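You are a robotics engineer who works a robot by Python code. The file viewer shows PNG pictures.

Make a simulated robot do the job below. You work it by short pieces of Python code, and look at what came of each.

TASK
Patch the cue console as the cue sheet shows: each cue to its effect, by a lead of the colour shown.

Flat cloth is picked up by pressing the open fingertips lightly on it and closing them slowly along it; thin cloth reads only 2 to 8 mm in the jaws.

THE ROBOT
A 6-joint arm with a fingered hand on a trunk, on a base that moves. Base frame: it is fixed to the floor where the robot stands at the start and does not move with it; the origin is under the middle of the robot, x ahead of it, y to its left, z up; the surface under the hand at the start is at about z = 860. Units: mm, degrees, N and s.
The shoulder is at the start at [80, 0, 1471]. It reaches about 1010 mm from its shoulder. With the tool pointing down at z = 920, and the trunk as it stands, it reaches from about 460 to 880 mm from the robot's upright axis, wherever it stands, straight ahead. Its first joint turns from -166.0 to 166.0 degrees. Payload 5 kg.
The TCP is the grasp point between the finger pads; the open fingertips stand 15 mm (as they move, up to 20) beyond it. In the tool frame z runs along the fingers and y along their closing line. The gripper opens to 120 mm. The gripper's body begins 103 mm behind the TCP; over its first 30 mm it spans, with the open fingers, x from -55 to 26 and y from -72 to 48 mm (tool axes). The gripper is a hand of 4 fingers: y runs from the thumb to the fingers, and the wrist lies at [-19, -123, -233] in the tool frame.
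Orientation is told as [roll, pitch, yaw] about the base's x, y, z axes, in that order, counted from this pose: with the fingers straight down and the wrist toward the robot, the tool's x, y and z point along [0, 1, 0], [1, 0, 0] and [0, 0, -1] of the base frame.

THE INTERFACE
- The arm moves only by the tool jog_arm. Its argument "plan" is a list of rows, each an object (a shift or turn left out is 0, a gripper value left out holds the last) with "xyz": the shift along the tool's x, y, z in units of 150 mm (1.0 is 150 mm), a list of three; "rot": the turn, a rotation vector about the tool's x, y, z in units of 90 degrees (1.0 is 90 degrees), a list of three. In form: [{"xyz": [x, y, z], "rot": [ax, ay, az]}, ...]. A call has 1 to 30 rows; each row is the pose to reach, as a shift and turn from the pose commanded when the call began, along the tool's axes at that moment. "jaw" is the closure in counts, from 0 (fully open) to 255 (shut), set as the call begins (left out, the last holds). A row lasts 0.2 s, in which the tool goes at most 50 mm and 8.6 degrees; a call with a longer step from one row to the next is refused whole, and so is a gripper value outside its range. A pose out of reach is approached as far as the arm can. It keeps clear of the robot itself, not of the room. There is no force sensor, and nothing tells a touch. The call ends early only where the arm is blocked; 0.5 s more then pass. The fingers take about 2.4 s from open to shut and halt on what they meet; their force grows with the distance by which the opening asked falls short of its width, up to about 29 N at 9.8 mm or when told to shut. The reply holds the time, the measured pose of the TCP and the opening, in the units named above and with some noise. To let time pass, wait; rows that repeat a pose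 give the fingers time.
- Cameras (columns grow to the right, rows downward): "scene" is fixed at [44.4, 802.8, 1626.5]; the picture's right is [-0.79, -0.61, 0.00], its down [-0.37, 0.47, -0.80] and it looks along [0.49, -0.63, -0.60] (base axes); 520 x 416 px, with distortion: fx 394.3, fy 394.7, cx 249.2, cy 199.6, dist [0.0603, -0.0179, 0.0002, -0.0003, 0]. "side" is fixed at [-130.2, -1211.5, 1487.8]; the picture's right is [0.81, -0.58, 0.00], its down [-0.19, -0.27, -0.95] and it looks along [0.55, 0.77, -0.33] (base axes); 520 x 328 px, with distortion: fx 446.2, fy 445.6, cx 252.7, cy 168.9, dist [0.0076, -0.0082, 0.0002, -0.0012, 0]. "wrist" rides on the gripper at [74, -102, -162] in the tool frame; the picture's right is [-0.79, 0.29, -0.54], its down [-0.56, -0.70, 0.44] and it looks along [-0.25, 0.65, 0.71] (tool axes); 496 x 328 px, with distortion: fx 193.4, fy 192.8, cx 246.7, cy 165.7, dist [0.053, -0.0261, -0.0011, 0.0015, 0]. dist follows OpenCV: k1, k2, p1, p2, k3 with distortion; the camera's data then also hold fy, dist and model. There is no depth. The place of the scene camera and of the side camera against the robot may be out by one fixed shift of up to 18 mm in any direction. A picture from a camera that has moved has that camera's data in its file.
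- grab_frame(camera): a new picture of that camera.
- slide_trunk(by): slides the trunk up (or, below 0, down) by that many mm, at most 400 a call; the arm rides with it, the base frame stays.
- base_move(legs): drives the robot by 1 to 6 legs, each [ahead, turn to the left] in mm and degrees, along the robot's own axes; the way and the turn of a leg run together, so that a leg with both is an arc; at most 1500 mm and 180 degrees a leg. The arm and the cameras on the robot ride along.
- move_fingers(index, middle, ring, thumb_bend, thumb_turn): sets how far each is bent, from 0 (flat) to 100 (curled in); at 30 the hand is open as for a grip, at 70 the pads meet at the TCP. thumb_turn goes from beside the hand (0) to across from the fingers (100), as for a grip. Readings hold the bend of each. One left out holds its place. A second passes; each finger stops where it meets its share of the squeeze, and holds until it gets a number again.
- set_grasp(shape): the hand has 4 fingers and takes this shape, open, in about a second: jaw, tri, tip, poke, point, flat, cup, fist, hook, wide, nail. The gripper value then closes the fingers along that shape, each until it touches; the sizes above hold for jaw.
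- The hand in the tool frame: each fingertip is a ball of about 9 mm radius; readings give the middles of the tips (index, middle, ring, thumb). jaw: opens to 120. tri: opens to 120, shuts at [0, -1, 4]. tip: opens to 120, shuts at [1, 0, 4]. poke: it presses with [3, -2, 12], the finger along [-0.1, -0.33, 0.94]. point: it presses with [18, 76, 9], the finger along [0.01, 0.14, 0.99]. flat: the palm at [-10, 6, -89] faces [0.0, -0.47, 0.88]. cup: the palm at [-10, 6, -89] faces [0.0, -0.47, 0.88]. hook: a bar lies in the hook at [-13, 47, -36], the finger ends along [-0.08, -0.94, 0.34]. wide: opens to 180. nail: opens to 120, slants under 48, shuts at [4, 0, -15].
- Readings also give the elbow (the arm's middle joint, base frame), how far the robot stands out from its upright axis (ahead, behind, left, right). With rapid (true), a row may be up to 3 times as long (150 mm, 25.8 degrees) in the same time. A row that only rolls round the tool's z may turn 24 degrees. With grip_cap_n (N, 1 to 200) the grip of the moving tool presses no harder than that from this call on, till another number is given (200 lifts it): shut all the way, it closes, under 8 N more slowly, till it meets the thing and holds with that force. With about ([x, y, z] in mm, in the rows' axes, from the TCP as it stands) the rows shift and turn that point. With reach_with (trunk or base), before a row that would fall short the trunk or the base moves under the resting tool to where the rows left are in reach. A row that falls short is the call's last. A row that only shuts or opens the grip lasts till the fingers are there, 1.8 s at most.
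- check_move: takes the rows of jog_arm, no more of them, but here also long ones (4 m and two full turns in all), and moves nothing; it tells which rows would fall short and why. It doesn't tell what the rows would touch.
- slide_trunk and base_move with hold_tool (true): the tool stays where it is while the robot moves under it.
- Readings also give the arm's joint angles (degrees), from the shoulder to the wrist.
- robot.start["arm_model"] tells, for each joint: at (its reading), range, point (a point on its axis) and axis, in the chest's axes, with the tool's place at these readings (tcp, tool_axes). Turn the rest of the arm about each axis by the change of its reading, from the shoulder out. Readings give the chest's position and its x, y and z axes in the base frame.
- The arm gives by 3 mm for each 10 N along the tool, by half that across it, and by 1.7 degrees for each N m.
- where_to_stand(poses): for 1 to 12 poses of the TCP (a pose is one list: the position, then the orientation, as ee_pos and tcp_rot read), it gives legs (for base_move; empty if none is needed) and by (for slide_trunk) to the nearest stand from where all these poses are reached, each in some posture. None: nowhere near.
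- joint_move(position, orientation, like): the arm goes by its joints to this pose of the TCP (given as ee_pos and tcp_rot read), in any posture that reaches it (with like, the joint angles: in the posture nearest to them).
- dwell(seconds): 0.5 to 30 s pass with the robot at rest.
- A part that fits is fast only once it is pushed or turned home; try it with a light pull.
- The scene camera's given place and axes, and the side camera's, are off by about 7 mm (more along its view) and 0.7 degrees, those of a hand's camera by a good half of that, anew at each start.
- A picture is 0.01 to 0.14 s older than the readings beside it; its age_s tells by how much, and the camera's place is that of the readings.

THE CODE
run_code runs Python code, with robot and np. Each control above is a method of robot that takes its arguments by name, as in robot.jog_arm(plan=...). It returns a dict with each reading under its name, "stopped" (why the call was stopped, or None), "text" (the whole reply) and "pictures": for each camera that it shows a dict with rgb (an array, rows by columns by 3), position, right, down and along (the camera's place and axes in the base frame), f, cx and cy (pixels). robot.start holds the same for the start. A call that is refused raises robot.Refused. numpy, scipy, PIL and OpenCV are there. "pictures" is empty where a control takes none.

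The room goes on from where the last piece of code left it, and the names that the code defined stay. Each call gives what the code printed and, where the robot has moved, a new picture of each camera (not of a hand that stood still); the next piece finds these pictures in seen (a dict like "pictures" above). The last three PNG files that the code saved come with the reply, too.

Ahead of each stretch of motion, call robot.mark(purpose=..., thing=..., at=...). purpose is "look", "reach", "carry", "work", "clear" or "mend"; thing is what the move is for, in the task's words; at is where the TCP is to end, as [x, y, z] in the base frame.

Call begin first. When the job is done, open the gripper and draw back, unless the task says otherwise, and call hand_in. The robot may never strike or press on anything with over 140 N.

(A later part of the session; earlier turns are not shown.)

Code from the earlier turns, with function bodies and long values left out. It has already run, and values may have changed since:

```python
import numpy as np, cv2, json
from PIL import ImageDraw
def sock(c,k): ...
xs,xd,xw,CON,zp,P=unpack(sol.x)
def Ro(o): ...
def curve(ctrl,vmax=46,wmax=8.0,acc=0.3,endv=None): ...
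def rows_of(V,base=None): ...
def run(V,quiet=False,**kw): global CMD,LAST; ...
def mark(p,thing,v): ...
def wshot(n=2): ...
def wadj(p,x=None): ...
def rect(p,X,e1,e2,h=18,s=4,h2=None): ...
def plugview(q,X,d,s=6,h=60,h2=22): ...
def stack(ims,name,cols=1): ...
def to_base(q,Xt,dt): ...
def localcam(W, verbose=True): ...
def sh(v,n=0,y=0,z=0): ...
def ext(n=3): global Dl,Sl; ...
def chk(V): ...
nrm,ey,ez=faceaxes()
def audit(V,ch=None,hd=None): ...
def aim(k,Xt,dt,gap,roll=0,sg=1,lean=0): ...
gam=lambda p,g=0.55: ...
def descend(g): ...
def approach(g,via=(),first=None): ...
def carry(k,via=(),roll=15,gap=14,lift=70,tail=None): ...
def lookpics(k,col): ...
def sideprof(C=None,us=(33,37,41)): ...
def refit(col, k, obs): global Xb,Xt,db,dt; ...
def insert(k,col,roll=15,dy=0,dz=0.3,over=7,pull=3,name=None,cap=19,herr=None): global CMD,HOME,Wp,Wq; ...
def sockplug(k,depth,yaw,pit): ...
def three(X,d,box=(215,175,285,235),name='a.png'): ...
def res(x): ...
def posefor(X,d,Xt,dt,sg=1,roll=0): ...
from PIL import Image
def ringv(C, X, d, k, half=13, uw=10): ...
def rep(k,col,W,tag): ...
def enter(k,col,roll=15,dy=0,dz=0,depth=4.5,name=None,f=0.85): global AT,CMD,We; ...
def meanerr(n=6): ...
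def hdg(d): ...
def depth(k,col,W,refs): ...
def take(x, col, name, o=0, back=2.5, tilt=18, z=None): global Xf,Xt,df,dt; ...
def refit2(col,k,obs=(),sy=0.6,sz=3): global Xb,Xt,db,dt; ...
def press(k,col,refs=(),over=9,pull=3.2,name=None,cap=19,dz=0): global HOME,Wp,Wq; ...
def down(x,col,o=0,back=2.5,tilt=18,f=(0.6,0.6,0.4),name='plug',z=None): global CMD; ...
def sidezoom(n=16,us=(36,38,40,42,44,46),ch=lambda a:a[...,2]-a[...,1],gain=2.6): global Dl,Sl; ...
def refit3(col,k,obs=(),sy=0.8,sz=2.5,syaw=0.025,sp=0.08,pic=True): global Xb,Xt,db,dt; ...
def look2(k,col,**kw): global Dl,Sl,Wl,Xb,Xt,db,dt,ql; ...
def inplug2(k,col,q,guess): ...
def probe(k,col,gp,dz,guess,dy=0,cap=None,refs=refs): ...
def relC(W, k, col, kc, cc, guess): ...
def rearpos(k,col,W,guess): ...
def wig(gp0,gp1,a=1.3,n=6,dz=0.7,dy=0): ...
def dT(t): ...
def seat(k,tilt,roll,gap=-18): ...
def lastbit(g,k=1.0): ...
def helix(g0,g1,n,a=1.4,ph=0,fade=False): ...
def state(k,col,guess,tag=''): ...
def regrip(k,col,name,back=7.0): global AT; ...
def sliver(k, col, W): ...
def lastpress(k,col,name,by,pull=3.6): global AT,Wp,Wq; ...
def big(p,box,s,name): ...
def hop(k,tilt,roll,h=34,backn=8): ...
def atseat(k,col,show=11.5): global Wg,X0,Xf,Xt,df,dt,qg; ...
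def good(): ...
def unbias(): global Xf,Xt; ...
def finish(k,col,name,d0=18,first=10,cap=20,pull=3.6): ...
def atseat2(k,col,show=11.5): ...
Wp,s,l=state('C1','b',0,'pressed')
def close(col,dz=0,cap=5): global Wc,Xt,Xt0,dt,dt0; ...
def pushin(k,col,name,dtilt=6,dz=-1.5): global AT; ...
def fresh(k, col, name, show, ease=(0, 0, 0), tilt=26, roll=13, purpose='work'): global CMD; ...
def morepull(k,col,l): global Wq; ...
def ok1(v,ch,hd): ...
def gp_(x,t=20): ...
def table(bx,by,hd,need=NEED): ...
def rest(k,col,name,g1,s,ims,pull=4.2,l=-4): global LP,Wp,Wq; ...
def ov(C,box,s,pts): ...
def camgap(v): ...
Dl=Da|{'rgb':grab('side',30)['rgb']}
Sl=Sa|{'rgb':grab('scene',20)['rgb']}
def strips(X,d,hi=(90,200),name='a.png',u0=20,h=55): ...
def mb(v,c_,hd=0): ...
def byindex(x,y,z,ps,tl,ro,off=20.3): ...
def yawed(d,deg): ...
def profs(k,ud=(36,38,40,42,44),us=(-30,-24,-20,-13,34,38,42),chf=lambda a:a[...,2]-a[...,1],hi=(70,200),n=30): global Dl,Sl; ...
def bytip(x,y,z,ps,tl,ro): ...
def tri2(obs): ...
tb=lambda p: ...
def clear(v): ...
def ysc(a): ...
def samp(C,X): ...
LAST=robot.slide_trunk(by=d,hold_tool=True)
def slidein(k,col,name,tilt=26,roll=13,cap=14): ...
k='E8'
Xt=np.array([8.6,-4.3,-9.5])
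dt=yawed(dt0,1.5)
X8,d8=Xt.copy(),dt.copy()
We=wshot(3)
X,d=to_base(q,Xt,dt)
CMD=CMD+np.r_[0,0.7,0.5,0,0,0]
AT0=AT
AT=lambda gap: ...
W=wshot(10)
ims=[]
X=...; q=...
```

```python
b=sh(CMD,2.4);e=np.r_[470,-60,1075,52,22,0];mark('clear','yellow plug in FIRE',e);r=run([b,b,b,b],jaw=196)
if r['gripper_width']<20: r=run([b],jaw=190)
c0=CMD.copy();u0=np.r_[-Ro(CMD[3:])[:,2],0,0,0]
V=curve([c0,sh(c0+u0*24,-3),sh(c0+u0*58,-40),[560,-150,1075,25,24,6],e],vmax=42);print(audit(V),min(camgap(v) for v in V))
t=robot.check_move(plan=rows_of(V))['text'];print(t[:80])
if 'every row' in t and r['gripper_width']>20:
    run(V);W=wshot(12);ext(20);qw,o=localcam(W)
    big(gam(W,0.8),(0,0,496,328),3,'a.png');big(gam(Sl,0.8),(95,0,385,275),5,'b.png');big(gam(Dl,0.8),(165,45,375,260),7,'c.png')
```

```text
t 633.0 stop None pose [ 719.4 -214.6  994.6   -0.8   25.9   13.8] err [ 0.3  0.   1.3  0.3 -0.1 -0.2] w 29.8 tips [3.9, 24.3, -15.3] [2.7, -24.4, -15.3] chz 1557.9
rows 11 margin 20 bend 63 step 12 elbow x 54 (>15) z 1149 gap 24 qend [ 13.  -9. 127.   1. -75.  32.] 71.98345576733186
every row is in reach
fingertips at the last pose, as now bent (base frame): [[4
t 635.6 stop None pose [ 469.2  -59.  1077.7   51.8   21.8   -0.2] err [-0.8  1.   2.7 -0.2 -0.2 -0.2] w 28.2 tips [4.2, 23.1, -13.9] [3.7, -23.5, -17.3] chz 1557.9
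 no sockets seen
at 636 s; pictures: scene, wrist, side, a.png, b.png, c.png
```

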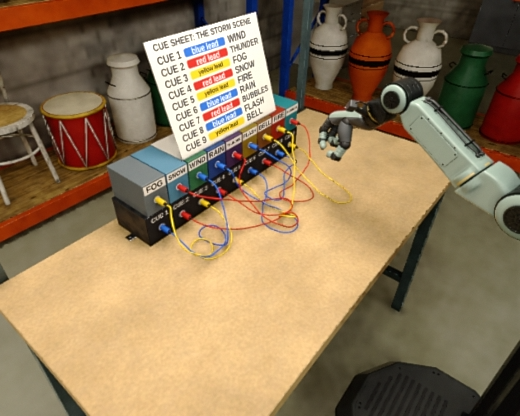

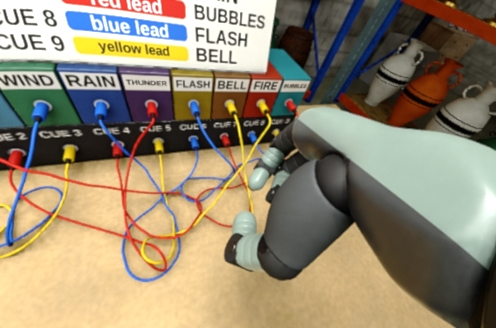

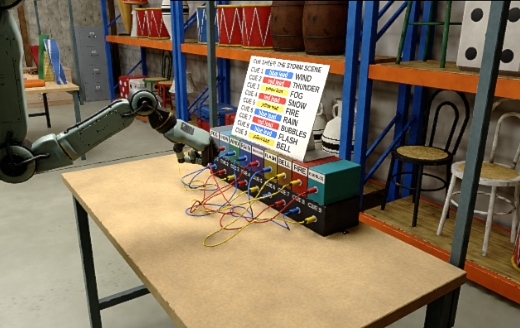

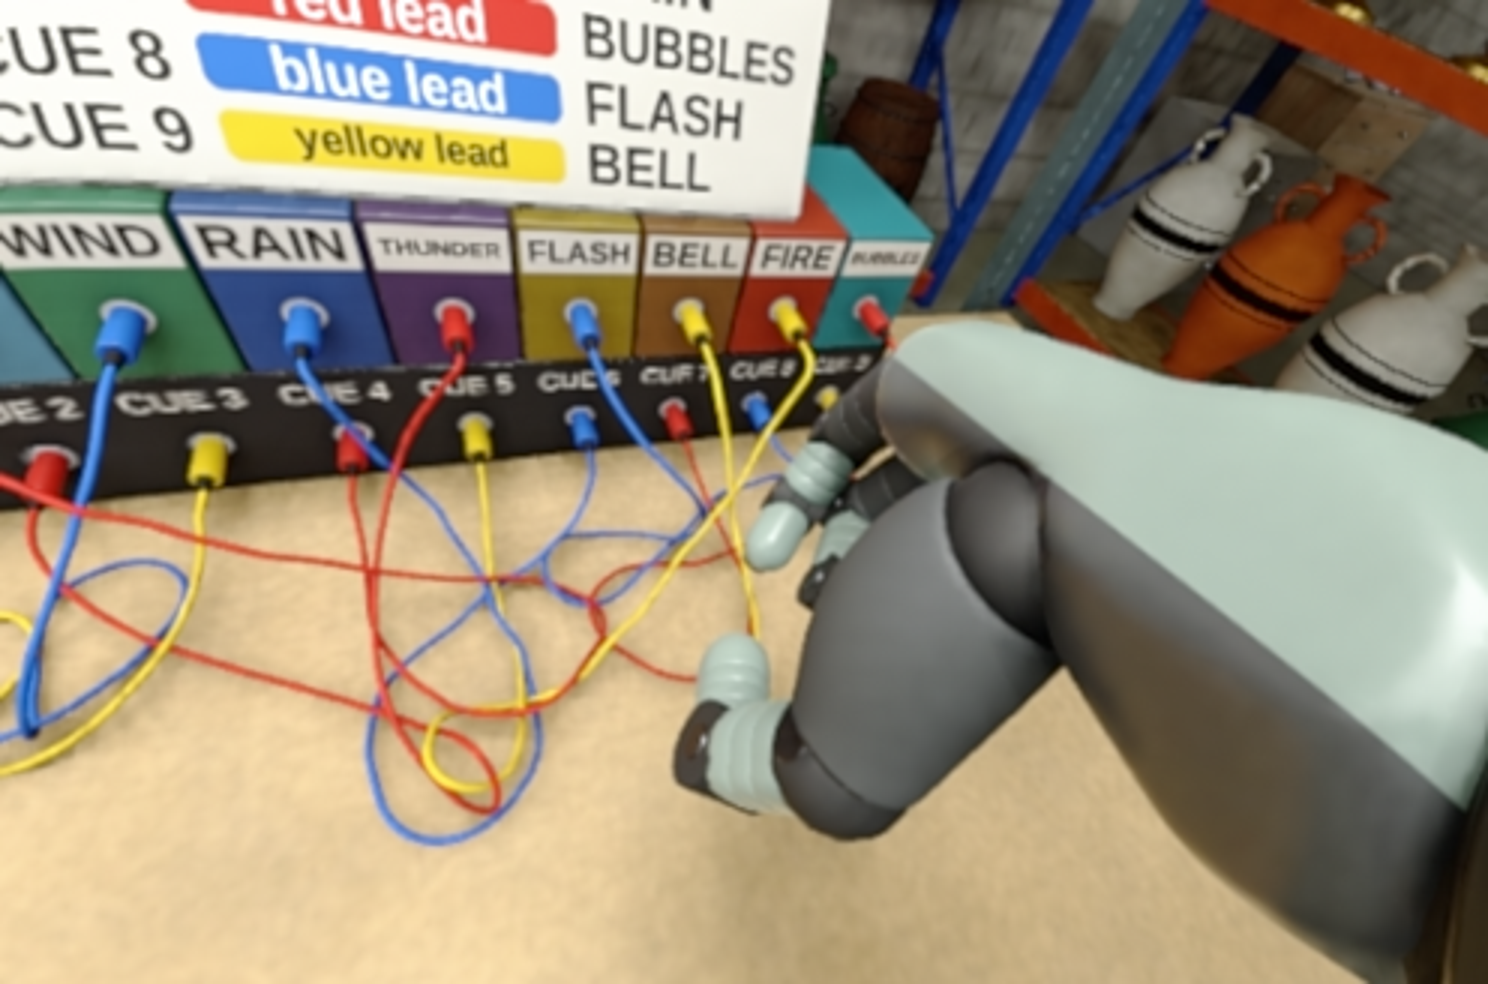

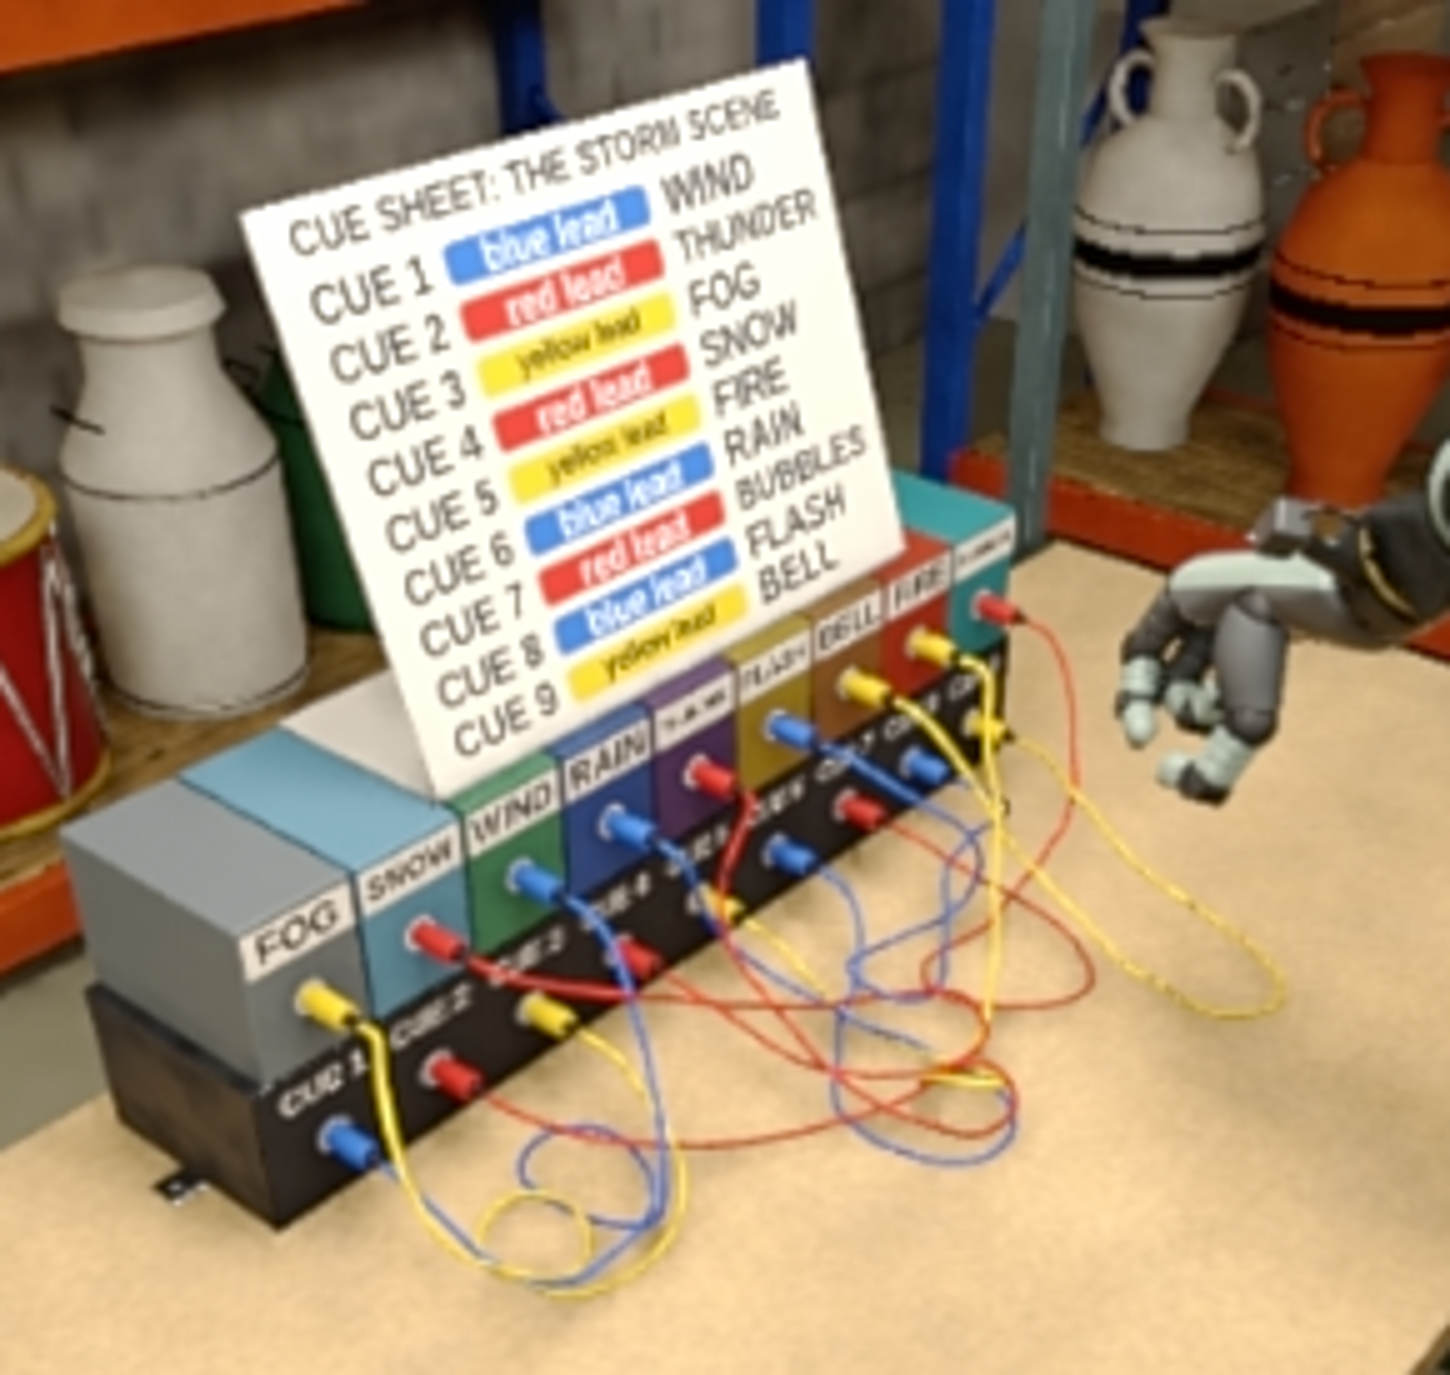

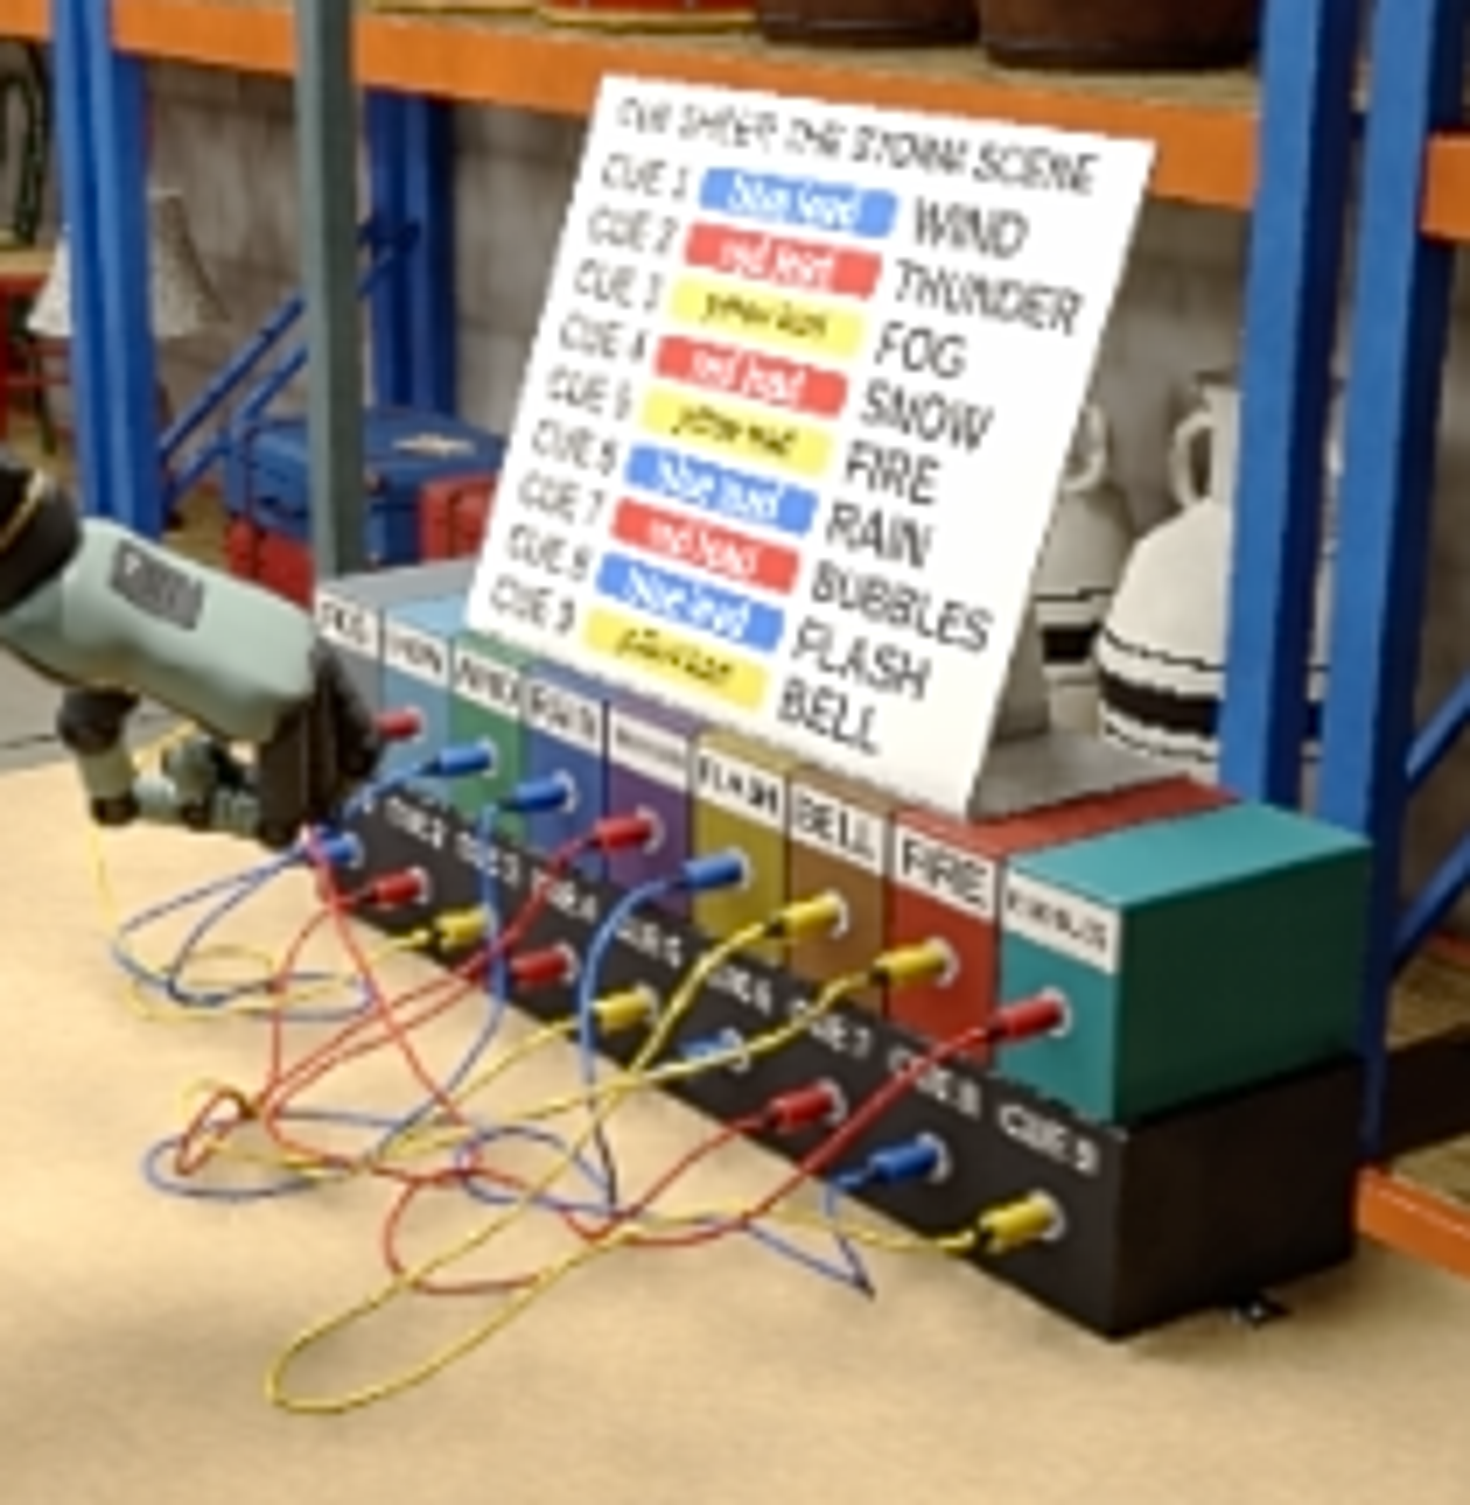

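```python
for C,nm in ((Sl,'a.png'),(Dl,'b.png')):
    ims=[]
    for i in range(1,10):
        for row in 'EC':
            kk=row+str(i);X=sock(CON,kk)-20*nrm;e2=np.cross(X-C['position'],nrm);e2/=np.linalg.norm(e2);a,_=rect(gam(C,0.75),X,nrm,e2,36,8,9)
            im=Image.fromarray(np.clip(a,0,255).astype(np.uint8));dr=ImageDraw.Draw(im);dr.text((3,3),kk,fill=(255,0,255))
            for u in (20,20-31.4): x=(u+36)*8;dr.line([x,0,x,14],fill=(0,255,0));dr.line([x,130,x,144],fill=(0,255,0))
            ims.append(im)
    stack(ims,nm,2)
print(LAST['gripper_width'],LAST['ee_pos'])
```

```text
28.2 [470.6, -58.9, 1066.2]
at 636 s; pictures: a.png, b.png
```

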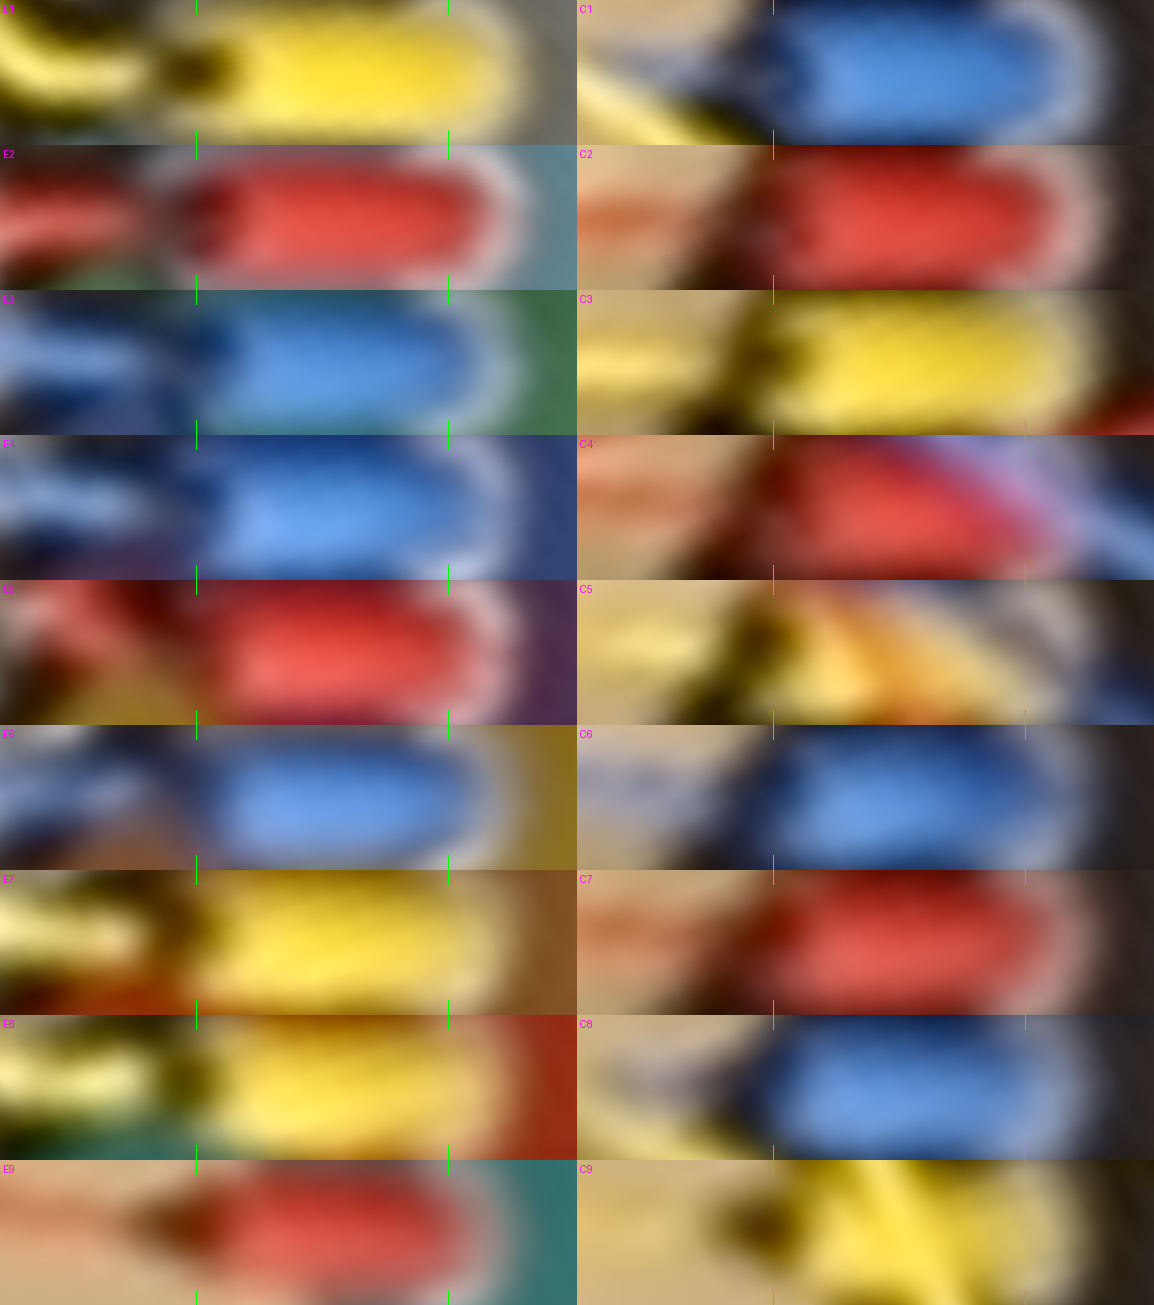

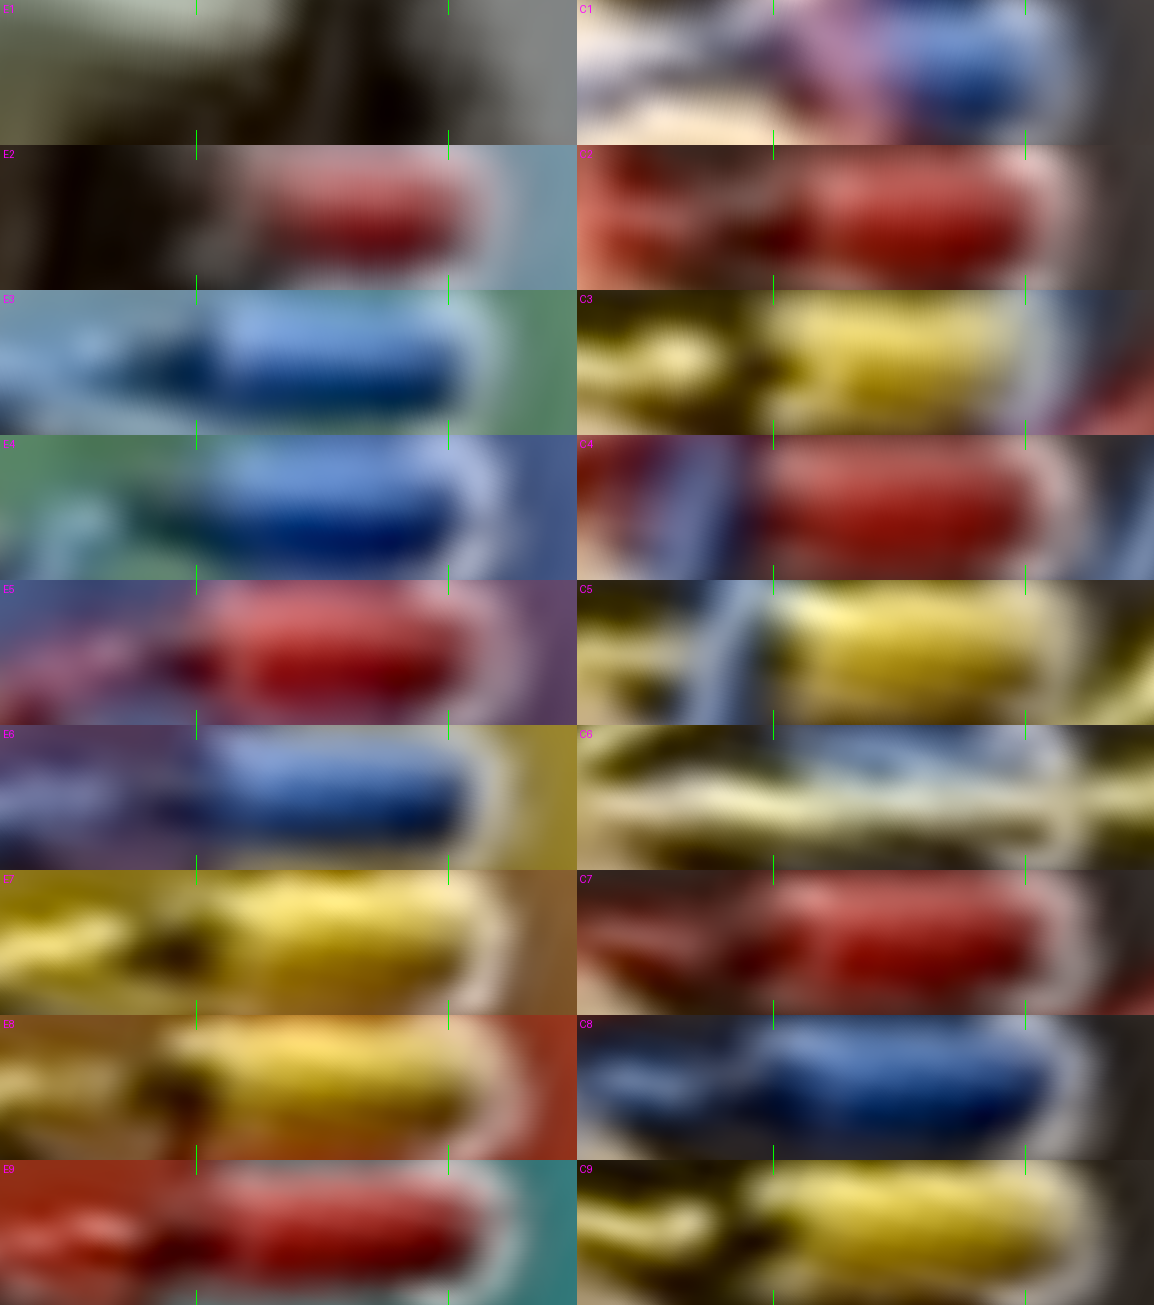

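```python
mark('clear','hand, open and clear of the console',CMD);r=run([CMD],jaw=0)
```

```text
t 637.6 stop None pose [ 469.4  -59.1 1077.4   52.3   22.    -0.2] err [-0.6  0.9  2.4  0.3  0.  -0.2] w 118.1 tips [0.2, 66.9, 4.1] [0.2, -68.6, 1.8] chz 1557.9
at 638 s; pictures: scene, wrist, side
```

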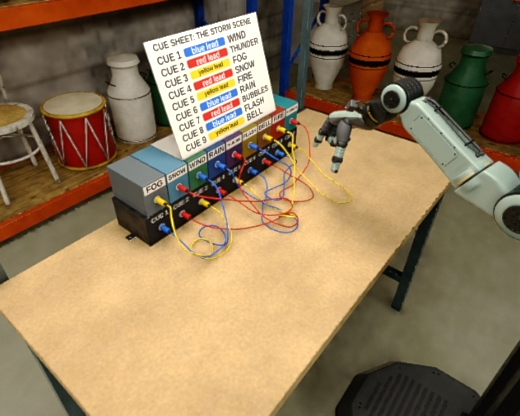

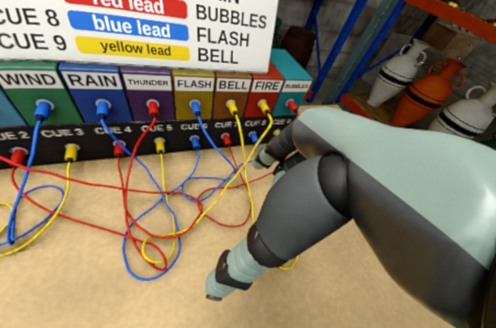

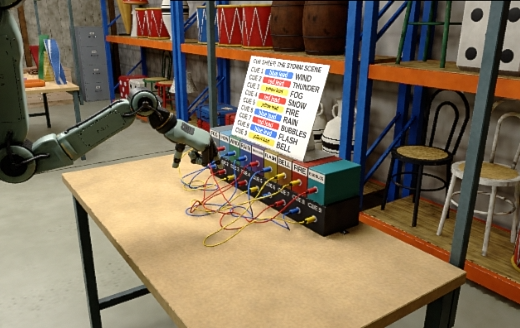

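Request:
hand_in()

```text
Handed in.
```

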